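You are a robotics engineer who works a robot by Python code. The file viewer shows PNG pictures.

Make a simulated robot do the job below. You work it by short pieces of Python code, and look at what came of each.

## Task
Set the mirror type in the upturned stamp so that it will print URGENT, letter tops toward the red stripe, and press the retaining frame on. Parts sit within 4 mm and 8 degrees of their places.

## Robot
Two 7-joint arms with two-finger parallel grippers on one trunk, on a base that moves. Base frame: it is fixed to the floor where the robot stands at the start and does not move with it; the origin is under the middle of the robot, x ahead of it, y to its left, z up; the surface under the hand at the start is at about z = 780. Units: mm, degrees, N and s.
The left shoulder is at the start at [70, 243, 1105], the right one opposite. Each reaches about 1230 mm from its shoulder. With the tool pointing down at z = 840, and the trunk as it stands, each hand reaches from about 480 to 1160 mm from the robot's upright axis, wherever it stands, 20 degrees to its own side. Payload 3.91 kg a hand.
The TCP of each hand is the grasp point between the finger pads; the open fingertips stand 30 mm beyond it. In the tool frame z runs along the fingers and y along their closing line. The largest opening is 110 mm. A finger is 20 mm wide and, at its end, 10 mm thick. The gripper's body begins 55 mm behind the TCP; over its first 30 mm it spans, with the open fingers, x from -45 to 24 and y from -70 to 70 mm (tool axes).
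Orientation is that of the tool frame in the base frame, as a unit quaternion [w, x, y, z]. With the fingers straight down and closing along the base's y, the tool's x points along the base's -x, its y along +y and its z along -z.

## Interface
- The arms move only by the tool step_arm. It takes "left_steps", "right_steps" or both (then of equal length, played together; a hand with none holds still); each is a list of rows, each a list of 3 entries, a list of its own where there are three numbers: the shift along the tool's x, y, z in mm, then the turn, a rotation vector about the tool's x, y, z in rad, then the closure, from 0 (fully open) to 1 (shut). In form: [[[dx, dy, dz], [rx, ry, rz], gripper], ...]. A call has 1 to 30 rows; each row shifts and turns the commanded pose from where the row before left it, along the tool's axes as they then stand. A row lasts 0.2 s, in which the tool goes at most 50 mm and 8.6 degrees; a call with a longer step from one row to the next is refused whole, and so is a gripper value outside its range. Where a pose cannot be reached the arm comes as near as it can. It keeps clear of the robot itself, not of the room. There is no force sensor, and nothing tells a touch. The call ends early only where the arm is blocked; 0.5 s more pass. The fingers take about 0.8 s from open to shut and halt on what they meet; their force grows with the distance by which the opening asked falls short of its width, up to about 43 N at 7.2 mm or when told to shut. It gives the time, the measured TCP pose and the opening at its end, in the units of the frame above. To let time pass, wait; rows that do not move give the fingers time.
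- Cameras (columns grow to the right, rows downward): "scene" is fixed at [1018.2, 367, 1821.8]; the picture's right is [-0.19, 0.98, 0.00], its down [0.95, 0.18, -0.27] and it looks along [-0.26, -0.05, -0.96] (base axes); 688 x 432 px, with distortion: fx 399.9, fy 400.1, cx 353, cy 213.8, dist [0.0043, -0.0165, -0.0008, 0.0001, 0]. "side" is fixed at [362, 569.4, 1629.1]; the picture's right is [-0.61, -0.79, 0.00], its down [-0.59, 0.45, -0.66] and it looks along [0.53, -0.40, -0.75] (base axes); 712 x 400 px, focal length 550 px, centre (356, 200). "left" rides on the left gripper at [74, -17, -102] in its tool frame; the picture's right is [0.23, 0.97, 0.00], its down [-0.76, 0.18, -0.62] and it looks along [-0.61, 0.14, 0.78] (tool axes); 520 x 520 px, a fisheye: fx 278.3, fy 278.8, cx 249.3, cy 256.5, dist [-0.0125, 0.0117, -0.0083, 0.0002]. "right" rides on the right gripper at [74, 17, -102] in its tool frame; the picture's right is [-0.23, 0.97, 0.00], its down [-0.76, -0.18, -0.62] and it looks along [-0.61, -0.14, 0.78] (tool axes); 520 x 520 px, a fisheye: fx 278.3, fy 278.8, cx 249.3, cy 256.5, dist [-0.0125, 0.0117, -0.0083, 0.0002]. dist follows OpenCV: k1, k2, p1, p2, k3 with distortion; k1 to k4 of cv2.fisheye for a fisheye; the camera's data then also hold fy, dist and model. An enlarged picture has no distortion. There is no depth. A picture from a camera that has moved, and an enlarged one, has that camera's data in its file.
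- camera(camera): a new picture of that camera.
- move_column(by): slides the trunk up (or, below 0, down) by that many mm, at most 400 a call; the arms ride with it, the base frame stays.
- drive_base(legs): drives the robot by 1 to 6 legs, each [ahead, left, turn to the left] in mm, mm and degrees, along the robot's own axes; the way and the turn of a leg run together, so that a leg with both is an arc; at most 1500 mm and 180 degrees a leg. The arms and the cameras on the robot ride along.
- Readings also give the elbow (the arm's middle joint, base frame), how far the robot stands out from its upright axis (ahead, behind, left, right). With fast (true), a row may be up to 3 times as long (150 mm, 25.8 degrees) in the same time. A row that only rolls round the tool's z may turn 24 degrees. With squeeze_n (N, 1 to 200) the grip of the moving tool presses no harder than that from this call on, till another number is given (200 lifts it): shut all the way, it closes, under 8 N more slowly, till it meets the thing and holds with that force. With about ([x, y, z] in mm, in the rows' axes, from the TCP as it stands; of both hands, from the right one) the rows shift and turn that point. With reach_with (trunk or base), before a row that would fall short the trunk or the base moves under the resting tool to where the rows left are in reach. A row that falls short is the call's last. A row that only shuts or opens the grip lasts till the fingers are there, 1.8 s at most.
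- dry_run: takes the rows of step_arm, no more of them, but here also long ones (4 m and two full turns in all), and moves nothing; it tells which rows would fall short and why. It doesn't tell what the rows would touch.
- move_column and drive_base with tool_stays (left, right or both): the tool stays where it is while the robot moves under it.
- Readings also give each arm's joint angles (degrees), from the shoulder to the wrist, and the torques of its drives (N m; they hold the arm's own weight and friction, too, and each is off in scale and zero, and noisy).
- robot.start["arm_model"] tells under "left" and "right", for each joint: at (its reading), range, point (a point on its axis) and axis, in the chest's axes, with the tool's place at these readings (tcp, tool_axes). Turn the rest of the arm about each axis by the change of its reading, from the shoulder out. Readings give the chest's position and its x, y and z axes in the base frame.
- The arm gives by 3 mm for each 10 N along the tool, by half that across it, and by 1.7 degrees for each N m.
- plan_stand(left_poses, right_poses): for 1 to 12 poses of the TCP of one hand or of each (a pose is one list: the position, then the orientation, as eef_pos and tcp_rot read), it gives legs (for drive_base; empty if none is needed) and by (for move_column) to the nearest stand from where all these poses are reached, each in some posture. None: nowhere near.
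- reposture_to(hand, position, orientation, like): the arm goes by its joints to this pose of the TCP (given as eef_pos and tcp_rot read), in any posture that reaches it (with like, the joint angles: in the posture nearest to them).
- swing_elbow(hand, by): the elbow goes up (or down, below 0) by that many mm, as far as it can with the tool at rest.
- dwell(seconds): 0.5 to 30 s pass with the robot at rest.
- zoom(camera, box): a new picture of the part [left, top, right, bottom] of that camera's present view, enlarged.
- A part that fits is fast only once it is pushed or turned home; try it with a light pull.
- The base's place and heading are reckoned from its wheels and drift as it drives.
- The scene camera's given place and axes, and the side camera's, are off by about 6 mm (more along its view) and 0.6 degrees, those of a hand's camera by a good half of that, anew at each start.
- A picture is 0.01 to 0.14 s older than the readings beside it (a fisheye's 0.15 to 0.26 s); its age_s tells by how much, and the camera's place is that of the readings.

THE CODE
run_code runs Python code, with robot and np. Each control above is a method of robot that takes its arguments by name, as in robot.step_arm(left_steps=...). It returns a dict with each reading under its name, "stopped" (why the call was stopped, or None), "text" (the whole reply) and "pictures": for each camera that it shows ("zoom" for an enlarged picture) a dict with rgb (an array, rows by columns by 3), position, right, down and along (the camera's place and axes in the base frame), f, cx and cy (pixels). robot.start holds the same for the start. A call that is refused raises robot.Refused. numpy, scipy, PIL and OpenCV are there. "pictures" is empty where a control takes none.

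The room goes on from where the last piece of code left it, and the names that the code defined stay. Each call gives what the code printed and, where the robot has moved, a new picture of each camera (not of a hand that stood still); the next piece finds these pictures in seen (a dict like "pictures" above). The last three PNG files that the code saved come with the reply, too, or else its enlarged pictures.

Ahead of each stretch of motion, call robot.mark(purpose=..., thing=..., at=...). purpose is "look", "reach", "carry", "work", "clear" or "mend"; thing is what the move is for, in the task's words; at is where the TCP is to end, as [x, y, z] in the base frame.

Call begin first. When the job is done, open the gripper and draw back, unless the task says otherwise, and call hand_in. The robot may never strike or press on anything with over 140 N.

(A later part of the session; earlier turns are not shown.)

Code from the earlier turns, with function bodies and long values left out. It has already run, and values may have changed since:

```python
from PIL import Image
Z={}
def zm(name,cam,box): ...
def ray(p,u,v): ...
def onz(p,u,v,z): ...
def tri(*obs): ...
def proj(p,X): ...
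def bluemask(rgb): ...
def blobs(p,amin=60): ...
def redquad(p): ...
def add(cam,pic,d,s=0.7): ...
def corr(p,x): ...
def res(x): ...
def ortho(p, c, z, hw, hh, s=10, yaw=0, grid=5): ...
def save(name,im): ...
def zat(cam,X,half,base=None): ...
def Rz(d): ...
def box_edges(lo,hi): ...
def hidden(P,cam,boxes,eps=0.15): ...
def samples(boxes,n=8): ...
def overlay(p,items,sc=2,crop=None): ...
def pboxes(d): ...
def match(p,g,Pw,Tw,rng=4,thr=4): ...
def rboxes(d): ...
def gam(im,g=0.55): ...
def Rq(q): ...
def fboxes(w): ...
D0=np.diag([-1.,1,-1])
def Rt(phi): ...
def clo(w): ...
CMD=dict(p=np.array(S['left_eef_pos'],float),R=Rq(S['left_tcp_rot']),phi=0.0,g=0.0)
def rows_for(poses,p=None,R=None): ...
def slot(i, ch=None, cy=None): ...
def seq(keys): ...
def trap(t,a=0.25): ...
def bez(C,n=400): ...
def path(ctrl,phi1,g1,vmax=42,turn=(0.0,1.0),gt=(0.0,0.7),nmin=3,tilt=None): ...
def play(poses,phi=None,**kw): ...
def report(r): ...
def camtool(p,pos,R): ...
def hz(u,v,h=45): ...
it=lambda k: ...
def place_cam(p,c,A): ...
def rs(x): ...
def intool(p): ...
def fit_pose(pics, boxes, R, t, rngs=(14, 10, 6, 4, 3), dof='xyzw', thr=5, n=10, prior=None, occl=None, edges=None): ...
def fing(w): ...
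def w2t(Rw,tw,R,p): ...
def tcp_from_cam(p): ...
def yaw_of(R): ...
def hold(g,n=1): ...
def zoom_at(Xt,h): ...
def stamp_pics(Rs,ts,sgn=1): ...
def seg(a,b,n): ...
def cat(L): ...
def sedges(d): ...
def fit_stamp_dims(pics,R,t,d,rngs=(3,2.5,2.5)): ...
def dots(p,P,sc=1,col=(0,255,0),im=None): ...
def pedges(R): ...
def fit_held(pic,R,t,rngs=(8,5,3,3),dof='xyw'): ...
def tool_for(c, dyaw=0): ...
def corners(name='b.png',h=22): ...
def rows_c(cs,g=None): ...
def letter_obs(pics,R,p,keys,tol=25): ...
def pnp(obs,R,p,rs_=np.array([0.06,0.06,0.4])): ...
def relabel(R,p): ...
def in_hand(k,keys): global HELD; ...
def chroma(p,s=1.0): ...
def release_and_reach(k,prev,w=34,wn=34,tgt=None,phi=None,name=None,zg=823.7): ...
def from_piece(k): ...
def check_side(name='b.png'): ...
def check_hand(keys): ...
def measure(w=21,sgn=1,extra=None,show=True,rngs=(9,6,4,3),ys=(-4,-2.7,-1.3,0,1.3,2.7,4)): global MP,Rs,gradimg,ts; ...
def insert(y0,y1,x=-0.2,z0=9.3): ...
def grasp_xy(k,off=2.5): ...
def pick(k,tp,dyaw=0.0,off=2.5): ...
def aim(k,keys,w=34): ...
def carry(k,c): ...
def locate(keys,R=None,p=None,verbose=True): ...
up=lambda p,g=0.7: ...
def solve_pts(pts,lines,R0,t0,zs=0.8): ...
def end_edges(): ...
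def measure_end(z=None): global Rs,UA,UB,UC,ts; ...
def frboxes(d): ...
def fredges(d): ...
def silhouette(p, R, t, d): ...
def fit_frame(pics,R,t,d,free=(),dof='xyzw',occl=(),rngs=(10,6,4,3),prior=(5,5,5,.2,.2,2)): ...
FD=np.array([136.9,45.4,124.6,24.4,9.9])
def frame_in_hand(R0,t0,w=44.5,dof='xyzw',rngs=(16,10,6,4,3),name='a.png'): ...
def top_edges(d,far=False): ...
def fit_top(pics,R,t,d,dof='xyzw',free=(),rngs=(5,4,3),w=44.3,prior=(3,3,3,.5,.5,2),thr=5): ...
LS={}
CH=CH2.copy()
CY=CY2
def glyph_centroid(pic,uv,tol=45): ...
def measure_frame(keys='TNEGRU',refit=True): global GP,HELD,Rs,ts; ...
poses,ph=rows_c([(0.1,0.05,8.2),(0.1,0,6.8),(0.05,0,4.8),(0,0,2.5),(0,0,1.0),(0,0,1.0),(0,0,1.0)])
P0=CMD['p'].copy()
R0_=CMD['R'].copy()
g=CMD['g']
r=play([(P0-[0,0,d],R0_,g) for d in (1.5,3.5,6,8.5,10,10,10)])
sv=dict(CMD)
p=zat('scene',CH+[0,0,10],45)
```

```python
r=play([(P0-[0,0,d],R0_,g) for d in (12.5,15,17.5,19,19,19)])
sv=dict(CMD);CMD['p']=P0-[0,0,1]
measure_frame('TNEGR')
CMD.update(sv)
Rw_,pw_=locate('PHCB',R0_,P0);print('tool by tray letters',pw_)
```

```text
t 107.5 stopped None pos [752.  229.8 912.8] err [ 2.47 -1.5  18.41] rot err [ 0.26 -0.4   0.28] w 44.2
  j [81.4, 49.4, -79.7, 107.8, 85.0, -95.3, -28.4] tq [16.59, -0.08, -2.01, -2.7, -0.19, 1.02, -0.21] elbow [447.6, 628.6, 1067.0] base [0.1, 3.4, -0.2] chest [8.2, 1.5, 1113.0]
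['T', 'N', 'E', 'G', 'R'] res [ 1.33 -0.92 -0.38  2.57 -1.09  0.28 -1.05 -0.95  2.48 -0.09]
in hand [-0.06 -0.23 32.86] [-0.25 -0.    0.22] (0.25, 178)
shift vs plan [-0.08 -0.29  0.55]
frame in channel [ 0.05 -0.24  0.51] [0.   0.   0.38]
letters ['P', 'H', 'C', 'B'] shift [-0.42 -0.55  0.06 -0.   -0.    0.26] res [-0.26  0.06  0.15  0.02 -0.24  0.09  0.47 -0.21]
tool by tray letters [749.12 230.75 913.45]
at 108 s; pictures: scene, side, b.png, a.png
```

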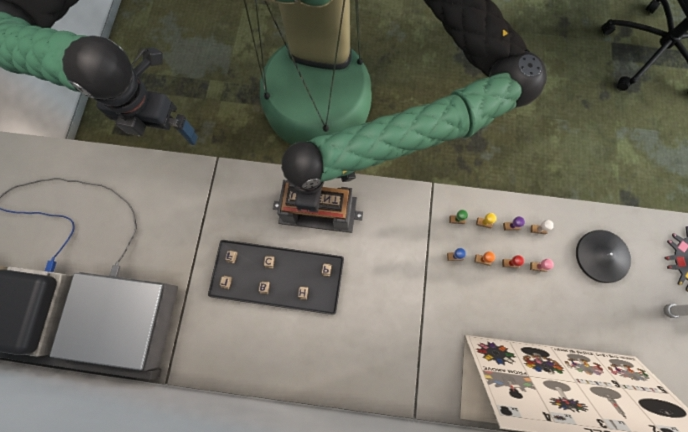

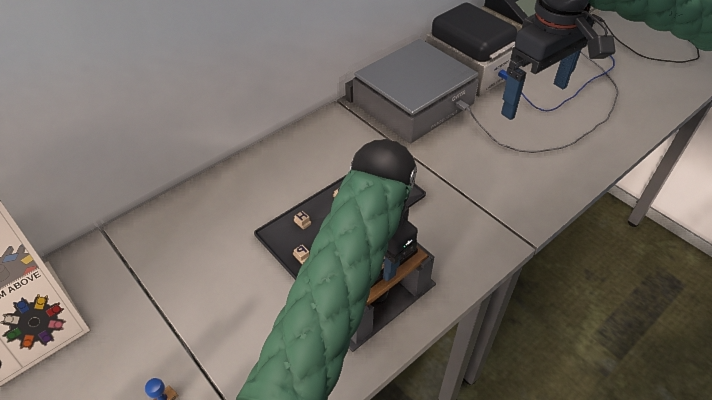

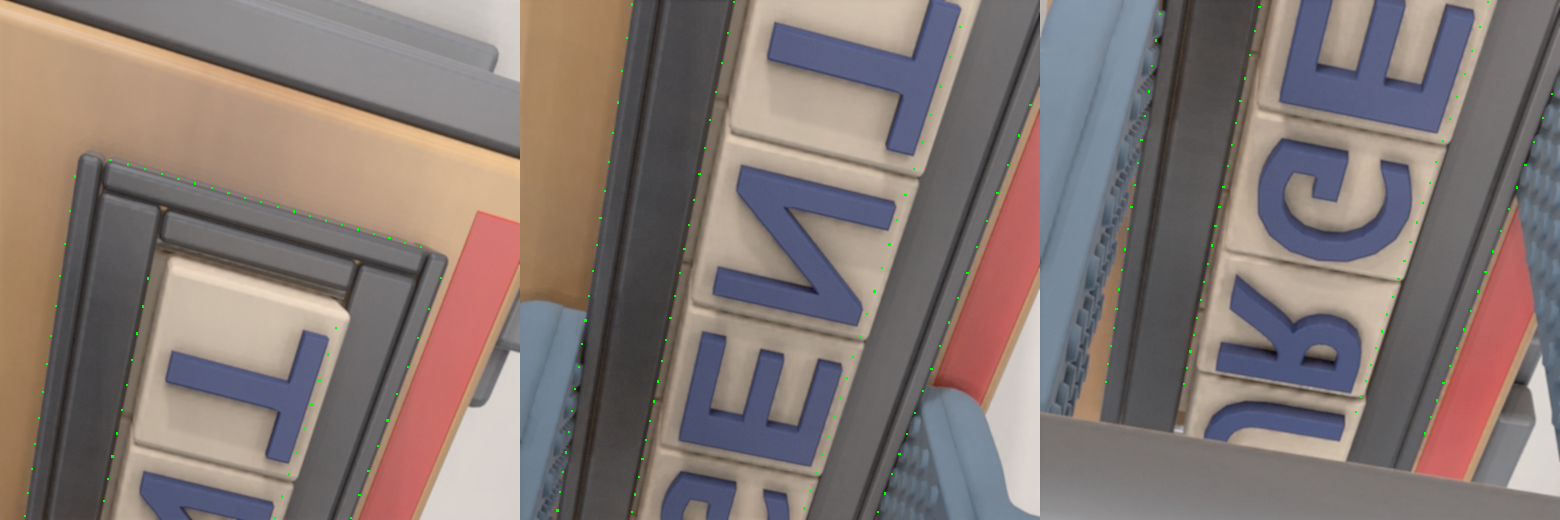

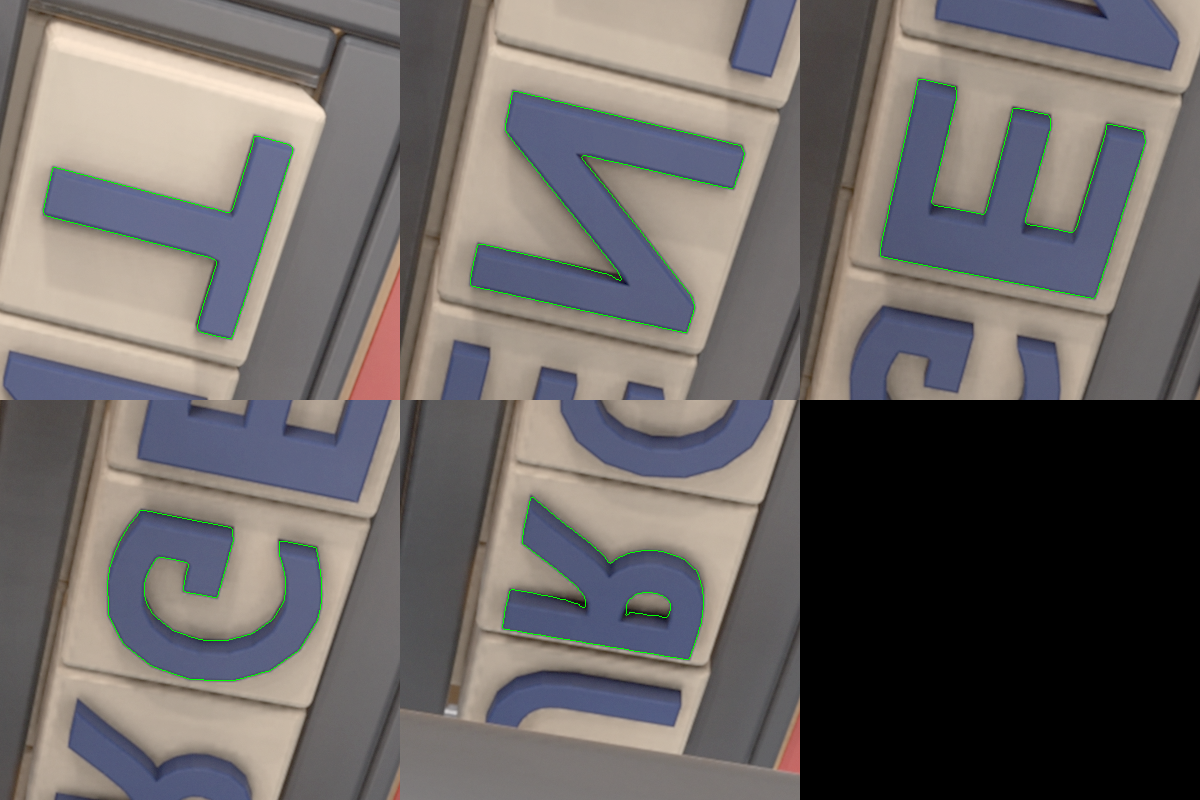

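```python
robot.mark(purpose="work",thing="retaining frame",at=(P0+[0,0,3]).tolist())
r=play([(P0+[0,0,d],R0_,g) for d in (-13,-7,-2,1,3,3,3)])
sv=dict(CMD);CMD['p']=P0+[0,0,0.5]
measure_frame('TNEGR')
CMD.update(sv)
Rw_,pw_=locate('PHCB',R0_,P0);print('tool by tray letters',pw_)
p=zat('scene',CH+[0,0,10],45);save('c.png',gam(np.array(Image.fromarray(p['rgb']).resize((1376,866),Image.BICUBIC)),0.7))
```

```text
t 109.2 stopped None pos [752.2 231.  913.8] err [ 2.67 -0.3  -2.59] rot err [ 0.02 -0.49  0.12] w 44.2
  j [81.5, 49.7, -79.2, 108.4, 85.3, -95.5, -28.1] tq [45.41, 2.96, 21.9, -0.27, -0.25, -0.7, -0.37] elbow [443.9, 629.8, 1068.5] base [0.1, 3.4, -0.2] chest [12.0, 2.1, 1114.0]
['T', 'N', 'E', 'G', 'R'] res [ 1.54 -0.73 -0.45  2.41 -1.19  0.04 -1.06 -1.05  2.99  0.12]
in hand [-0.07 -0.23 32.79] [-0.32 -0.    0.21] (0.26, 179)
shift vs plan [-0.08 -0.27 -0.87]
frame in channel [ 0.06 -0.23  0.58] [0.  0.  0.4]
letters ['P', 'H', 'C', 'B'] shift [-0.04 -0.68  1.59 -0.   -0.    0.29] res [-0.22  0.09  0.07 -0.07 -0.26  0.13  0.56 -0.19]
tool by tray letters [749.49 230.62 914.98]
at 109 s; pictures: scene, side, b.png, a.png, c.png
```

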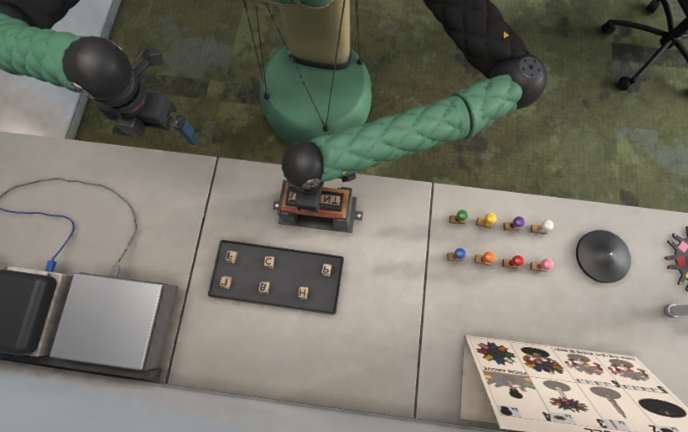

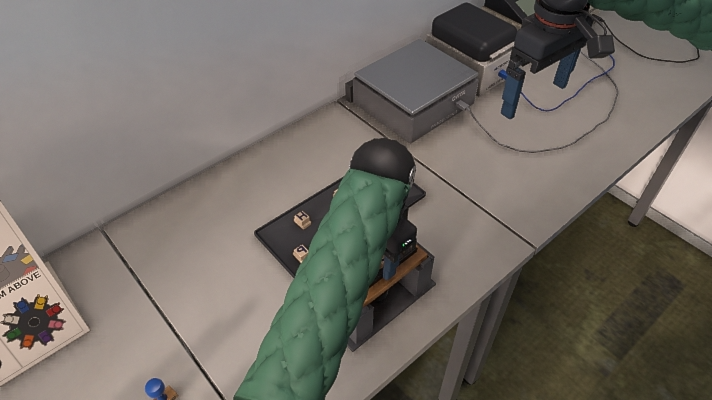

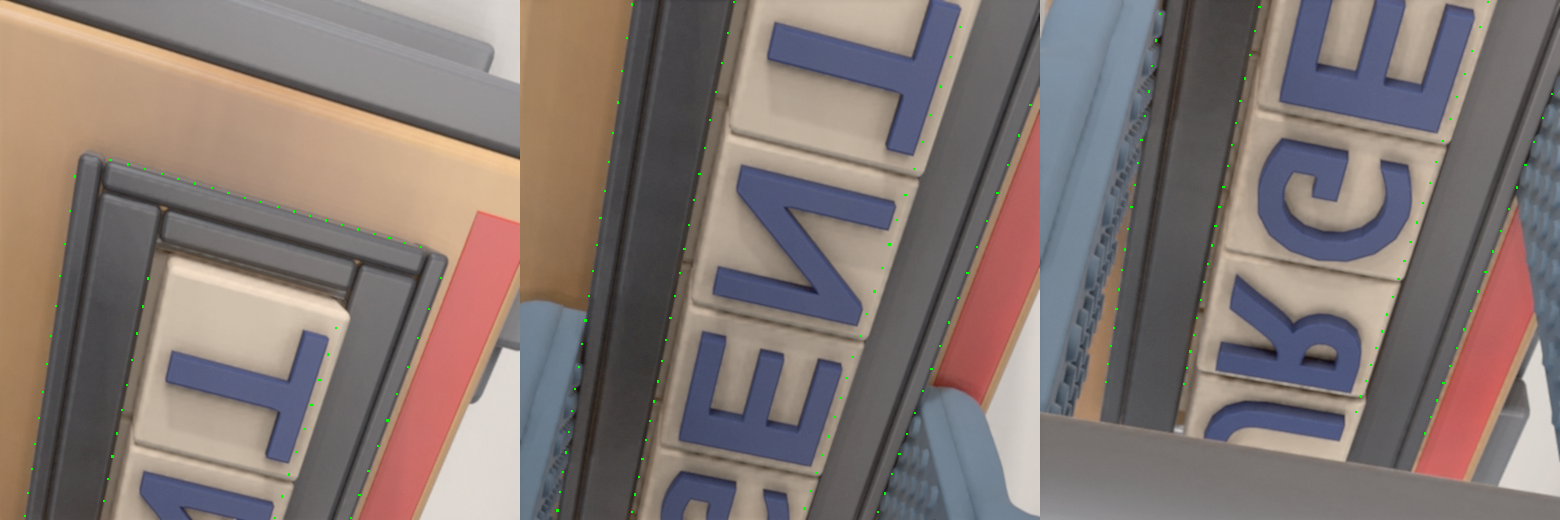

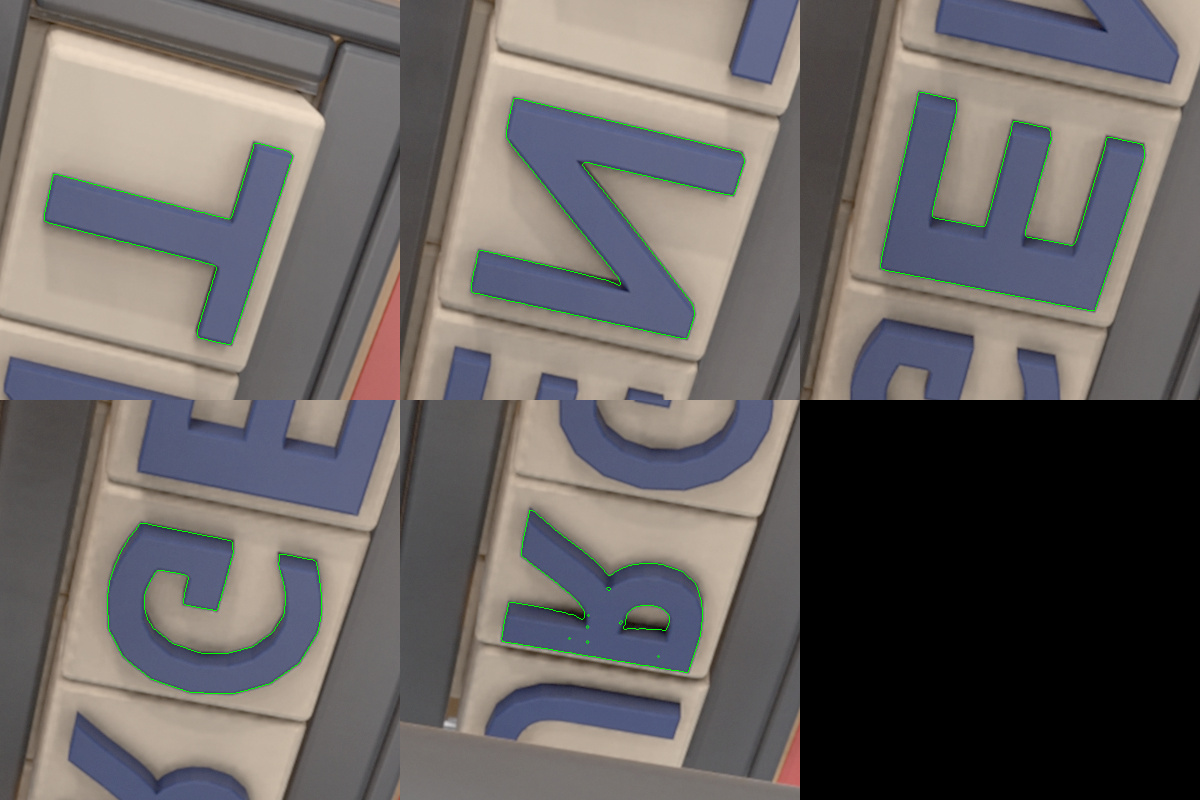

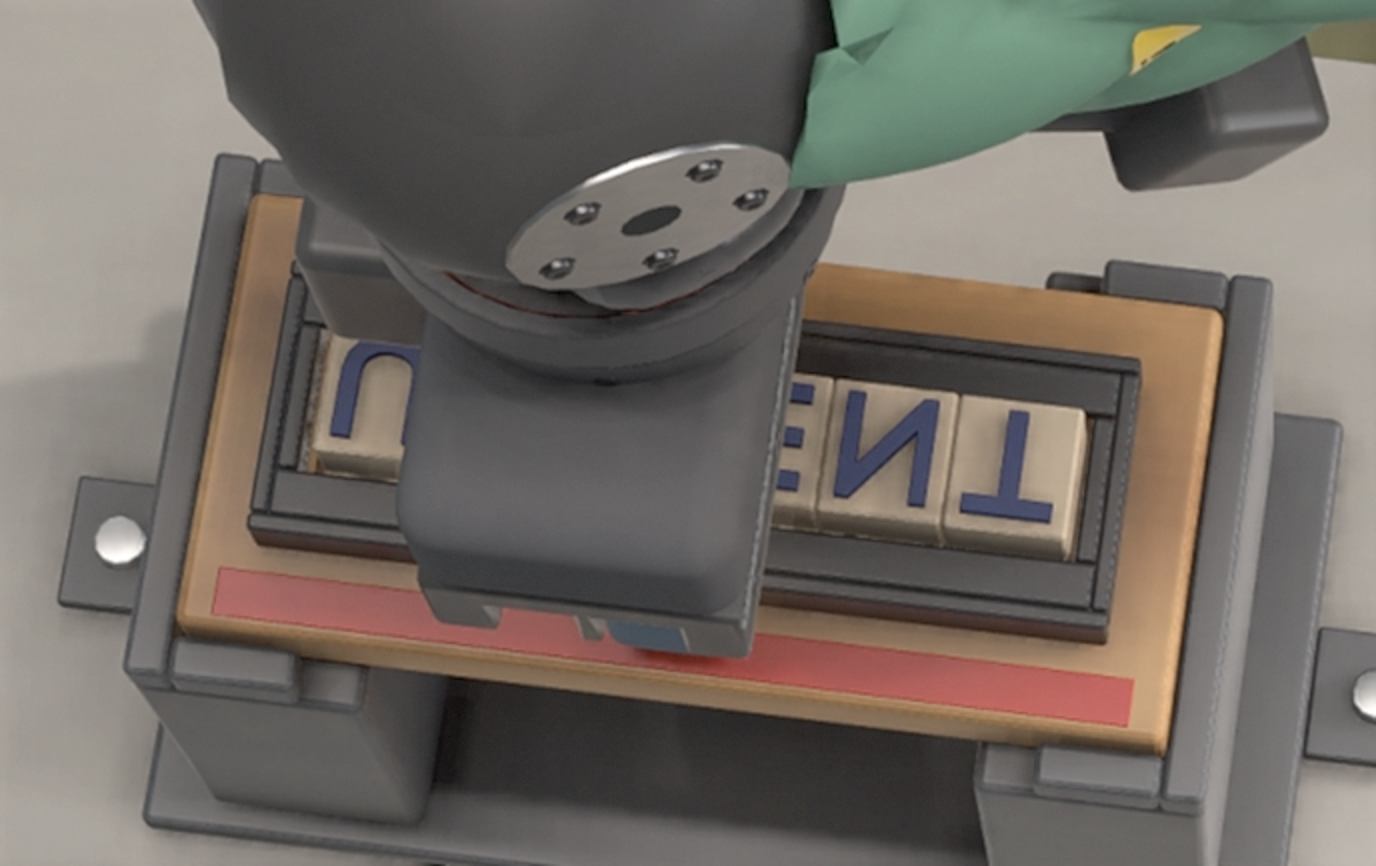

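```python
robot.mark(purpose="clear",thing="retaining frame",at=[735,390,1060])
q=P0+[0,0,-0.6]
r=play([(P0+[0,0,1],R0_,g),(q,R0_,g),(q,R0_,g),(q,R0_,clo(62))])
tgt=np.array([735,390,1060.])
poses,ph=path([q+[0,0,70],q+[0,10,135],tgt],CMD['phi'],0.0,vmax=34,gt=(0.25,0.9))
r=play(poses,ph)
r=robot.dwell(seconds=1.0)
p=zat('side',CH+[0,0,10],60);save('a.png',gam(np.array(Image.fromarray(p['rgb']).resize((1424,800),Image.BICUBIC)),0.75));pS=p
p=zat('scene',CH+[0,0,10],48);save('b.png',gam(ortho(p,CH,892,90,48,7,CY,0),0.8));pC=p
save('c.png',gam(np.array(Image.fromarray(pC['rgb']).resize((1376,866),Image.BICUBIC)),0.75))
```

```text
t 111.0 stopped None pos [752.3 230.2 911.4] err [ 2.77 -1.1  -1.39] rot err [ 0.17 -0.32  0.2 ] w 62.5
  j [81.3, 49.6, -79.3, 108.4, 85.0, -95.4, -28.1] tq [42.78, 3.47, 19.12, 0.34, 0.14, -0.12, -0.4] elbow [444.9, 628.9, 1063.2] base [0.1, 3.4, -0.2] chest [11.7, 2.2, 1114.1]
t 113.3 stopped None pos [ 736.4  387.9 1057.6] err [ 1.4 -2.1 -2.4] rot err [ 0.01 -0.16  0.12] w 109.4
  j [88.3, 61.3, -72.0, 106.3, 93.3, -105.6, -40.9] tq [38.28, -1.9, 19.0, -1.73, 0.36, -0.3, -0.37] elbow [357.9, 702.3, 1115.0] base [0.1, 3.4, -0.2] chest [11.7, 3.1, 1111.7]
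at 114 s; pictures: scene, left, side, a.png, b.png, c.png
```

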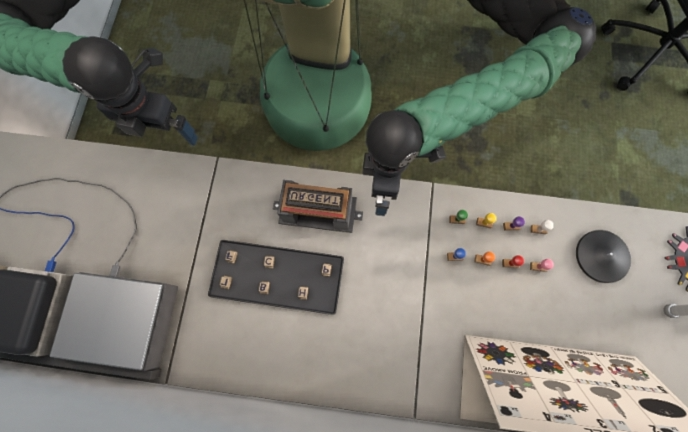

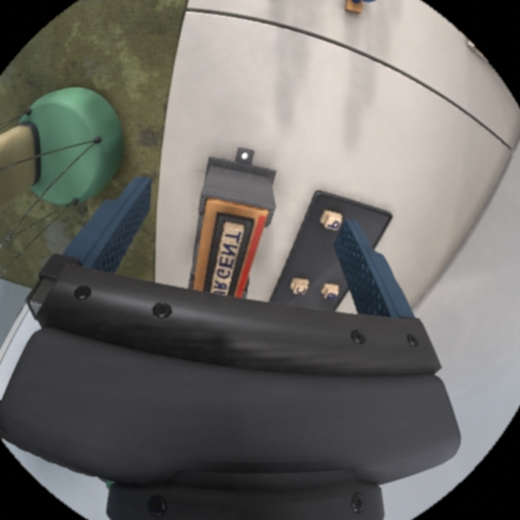

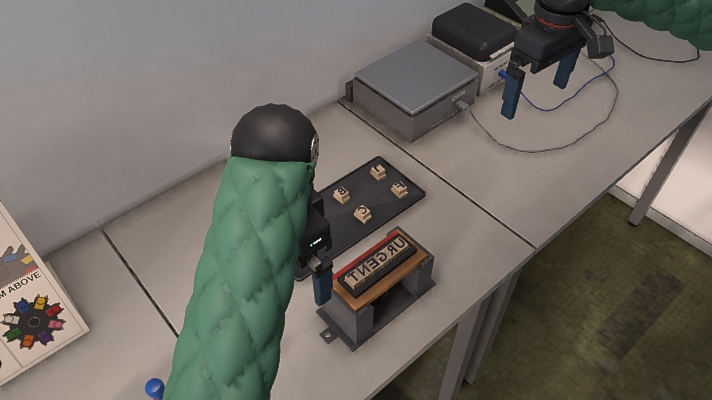

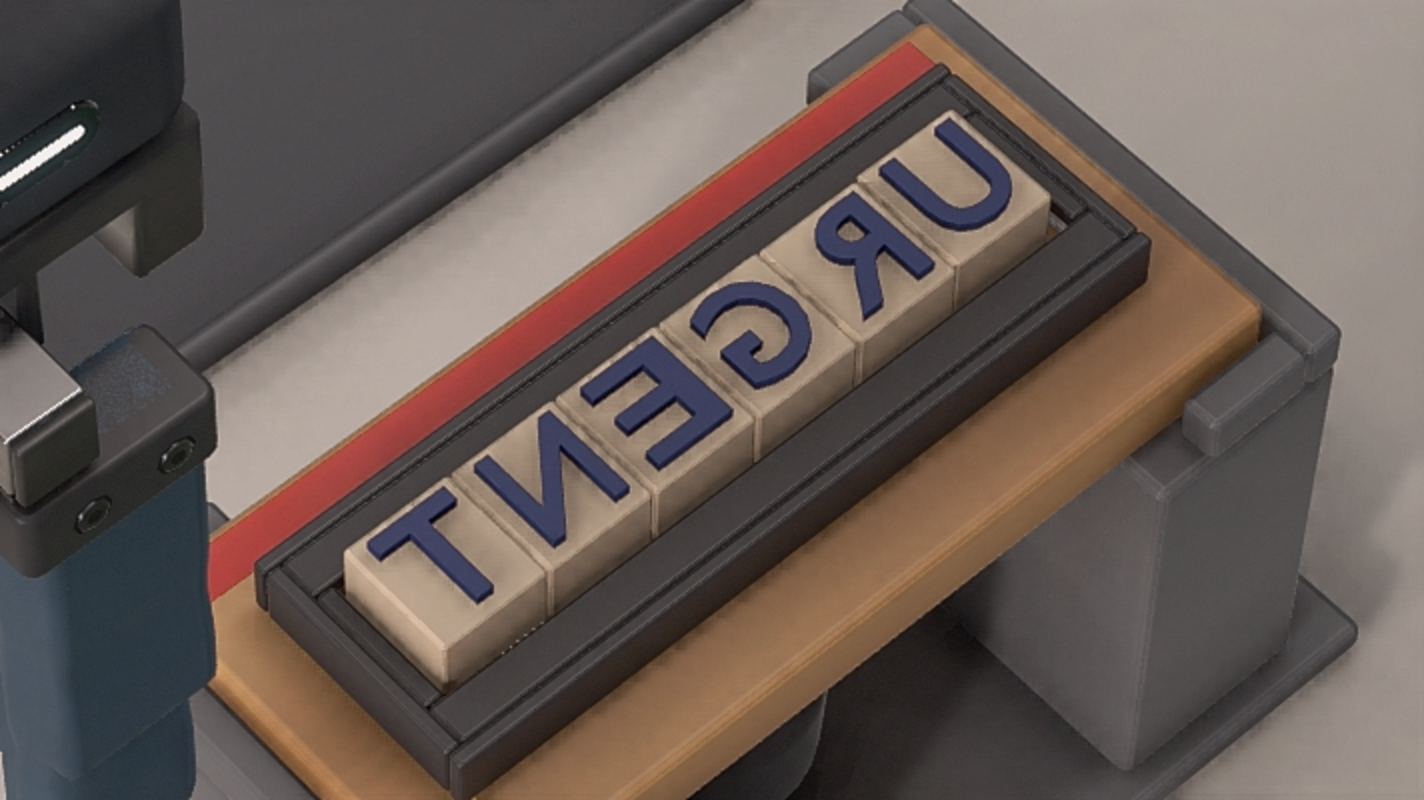

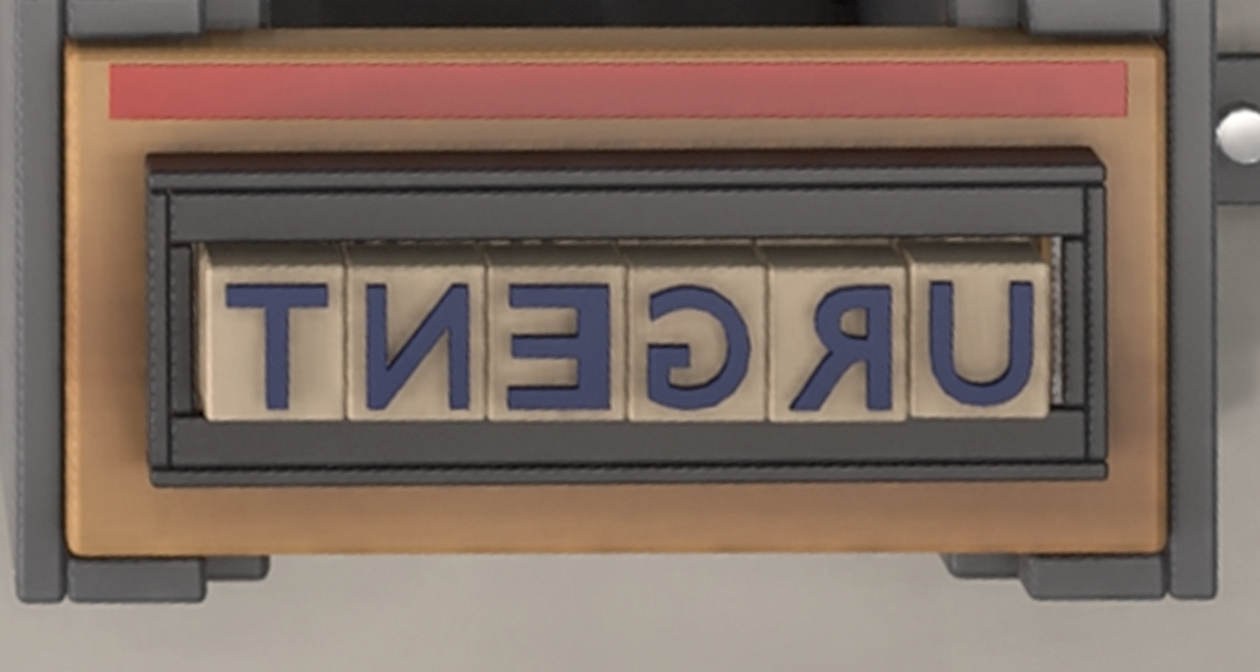

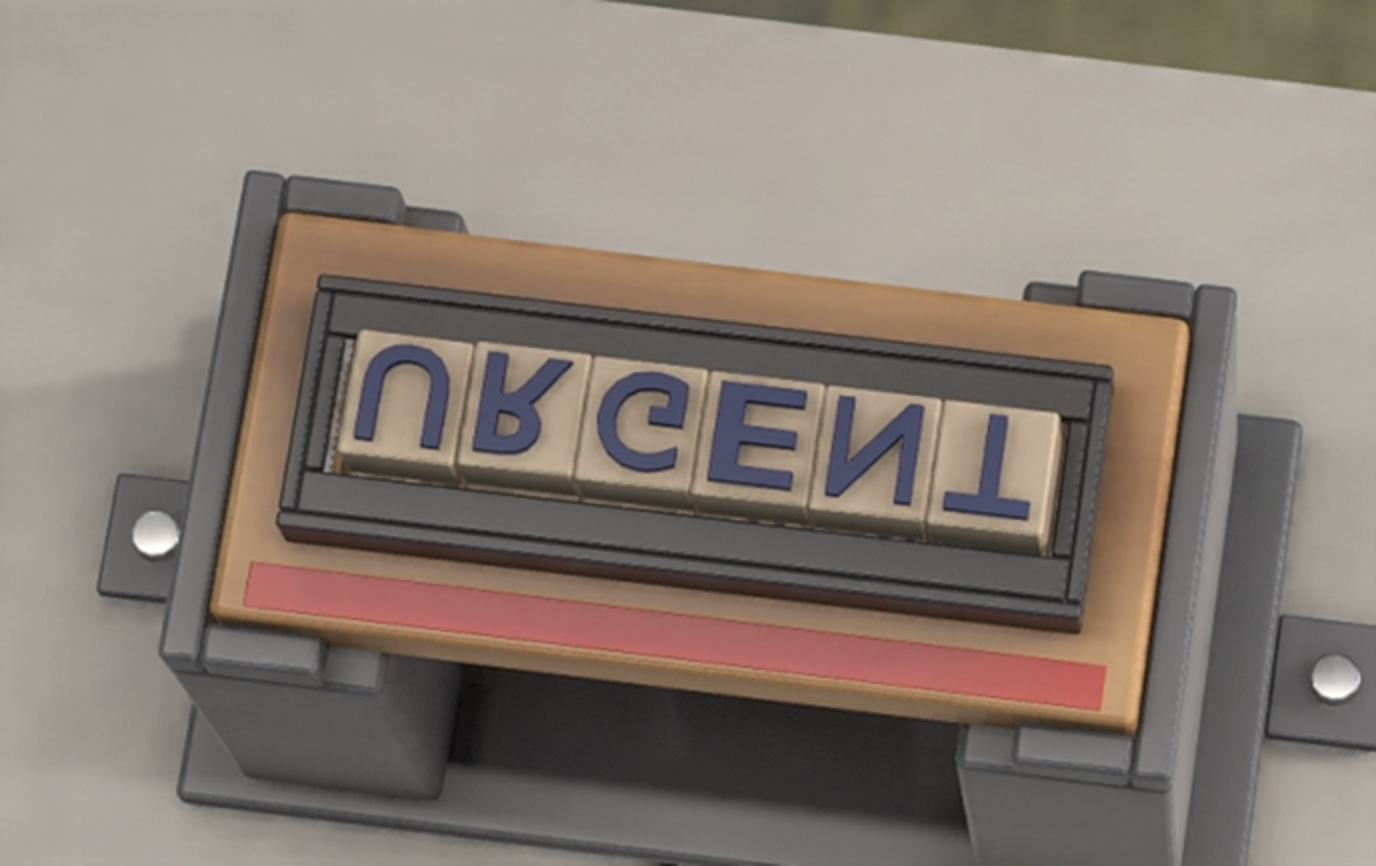

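```python
for k in 'URGENT':
    X=CH+Rz(CY)@LS[k];obs=[]
    for p in (pS,pC):
        uv=proj(p,X)[0];dd,c,a=min((np.linalg.norm(np.array(c)-uv),c,a) for c,a in blobs(p,250));obs.append((p,*c))
    Xk,res_=tri(*obs);print(k,Rz(CY).T@(Xk-CH),'moved since before the frame',Rz(CY).T@(Xk-X))
R_,t_,d,e=fit_frame([pS,pC],Rz(CY),CH+[0,0,0.5],FD,rngs=(4,3,2.5));print('frame',Rz(CY).T@(t_-CH),yaw_of(R_@D0)-CY,e)
p=robot.zoom(camera="scene", box=[200,225,350,325])['pictures']['zoom']
print([(np.round(c,1).tolist()) for c,a in blobs(p)]);print([(np.round(c,1).tolist()) for c,a in blobs(Z['sc_tray'])])
save('a.png',np.fliplr(ortho(pC,CH,899,80,40,6,CY,0)).copy())
```

```text
U [  0.69 -48.64  20.92] moved since before the frame [0.93 0.08 0.2 ]
R [  0.92 -30.56  20.91] moved since before the frame [ 0.97 -0.02  0.03]
G [ 0.29 -8.33 20.98] moved since before the frame [ 0.87 -0.01 -0.06]
E [ 0.78  9.89 20.88] moved since before the frame [ 0.84 -0.03  0.04]
N [ 0.81 31.2  20.88] moved since before the frame [ 0.79  0.02 -0.01]
T [ 3.68 51.1  20.73] moved since before the frame [ 0.8   0.03 -0.07]
frame [ 0.79 -0.08  1.12] 0.3682898461908666 (0.24879923674765309, 278)
[[143.5, 134.7], [312.8, 155.8], [562.2, 193.8], [128.3, 249.0], [290.8, 268.3], [462.5, 292.6]]
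[[218.5, 129.0], [143.3, 135.2], [394.4, 139.4], [312.4, 155.9], [497.2, 177.3], [562.0, 193.0], [128.3, 249.5], [199.8, 256.4], [290.8, 268.2], [462.6, 292.2], [373.4, 299.3], [528.8, 323.9]]
at 114 s; pictures: a.png
```

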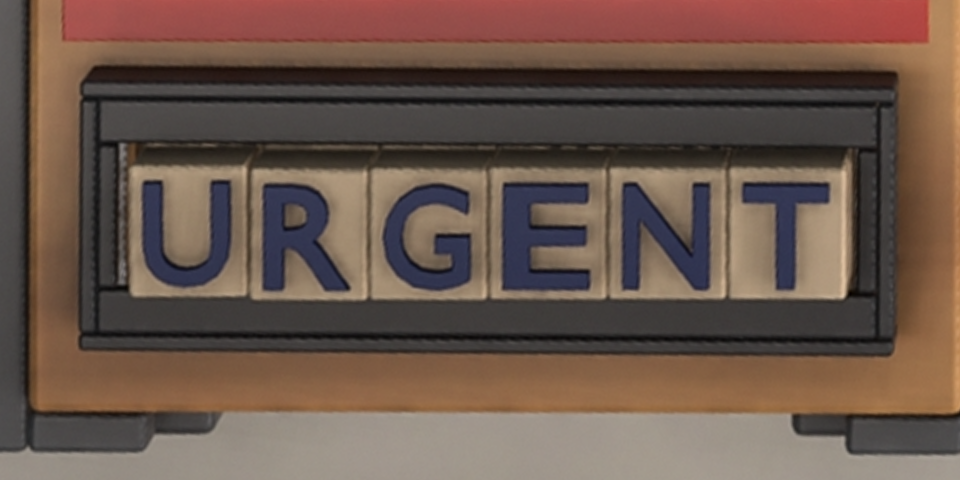

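Request:
hand_in()

```text
Handed in.
```

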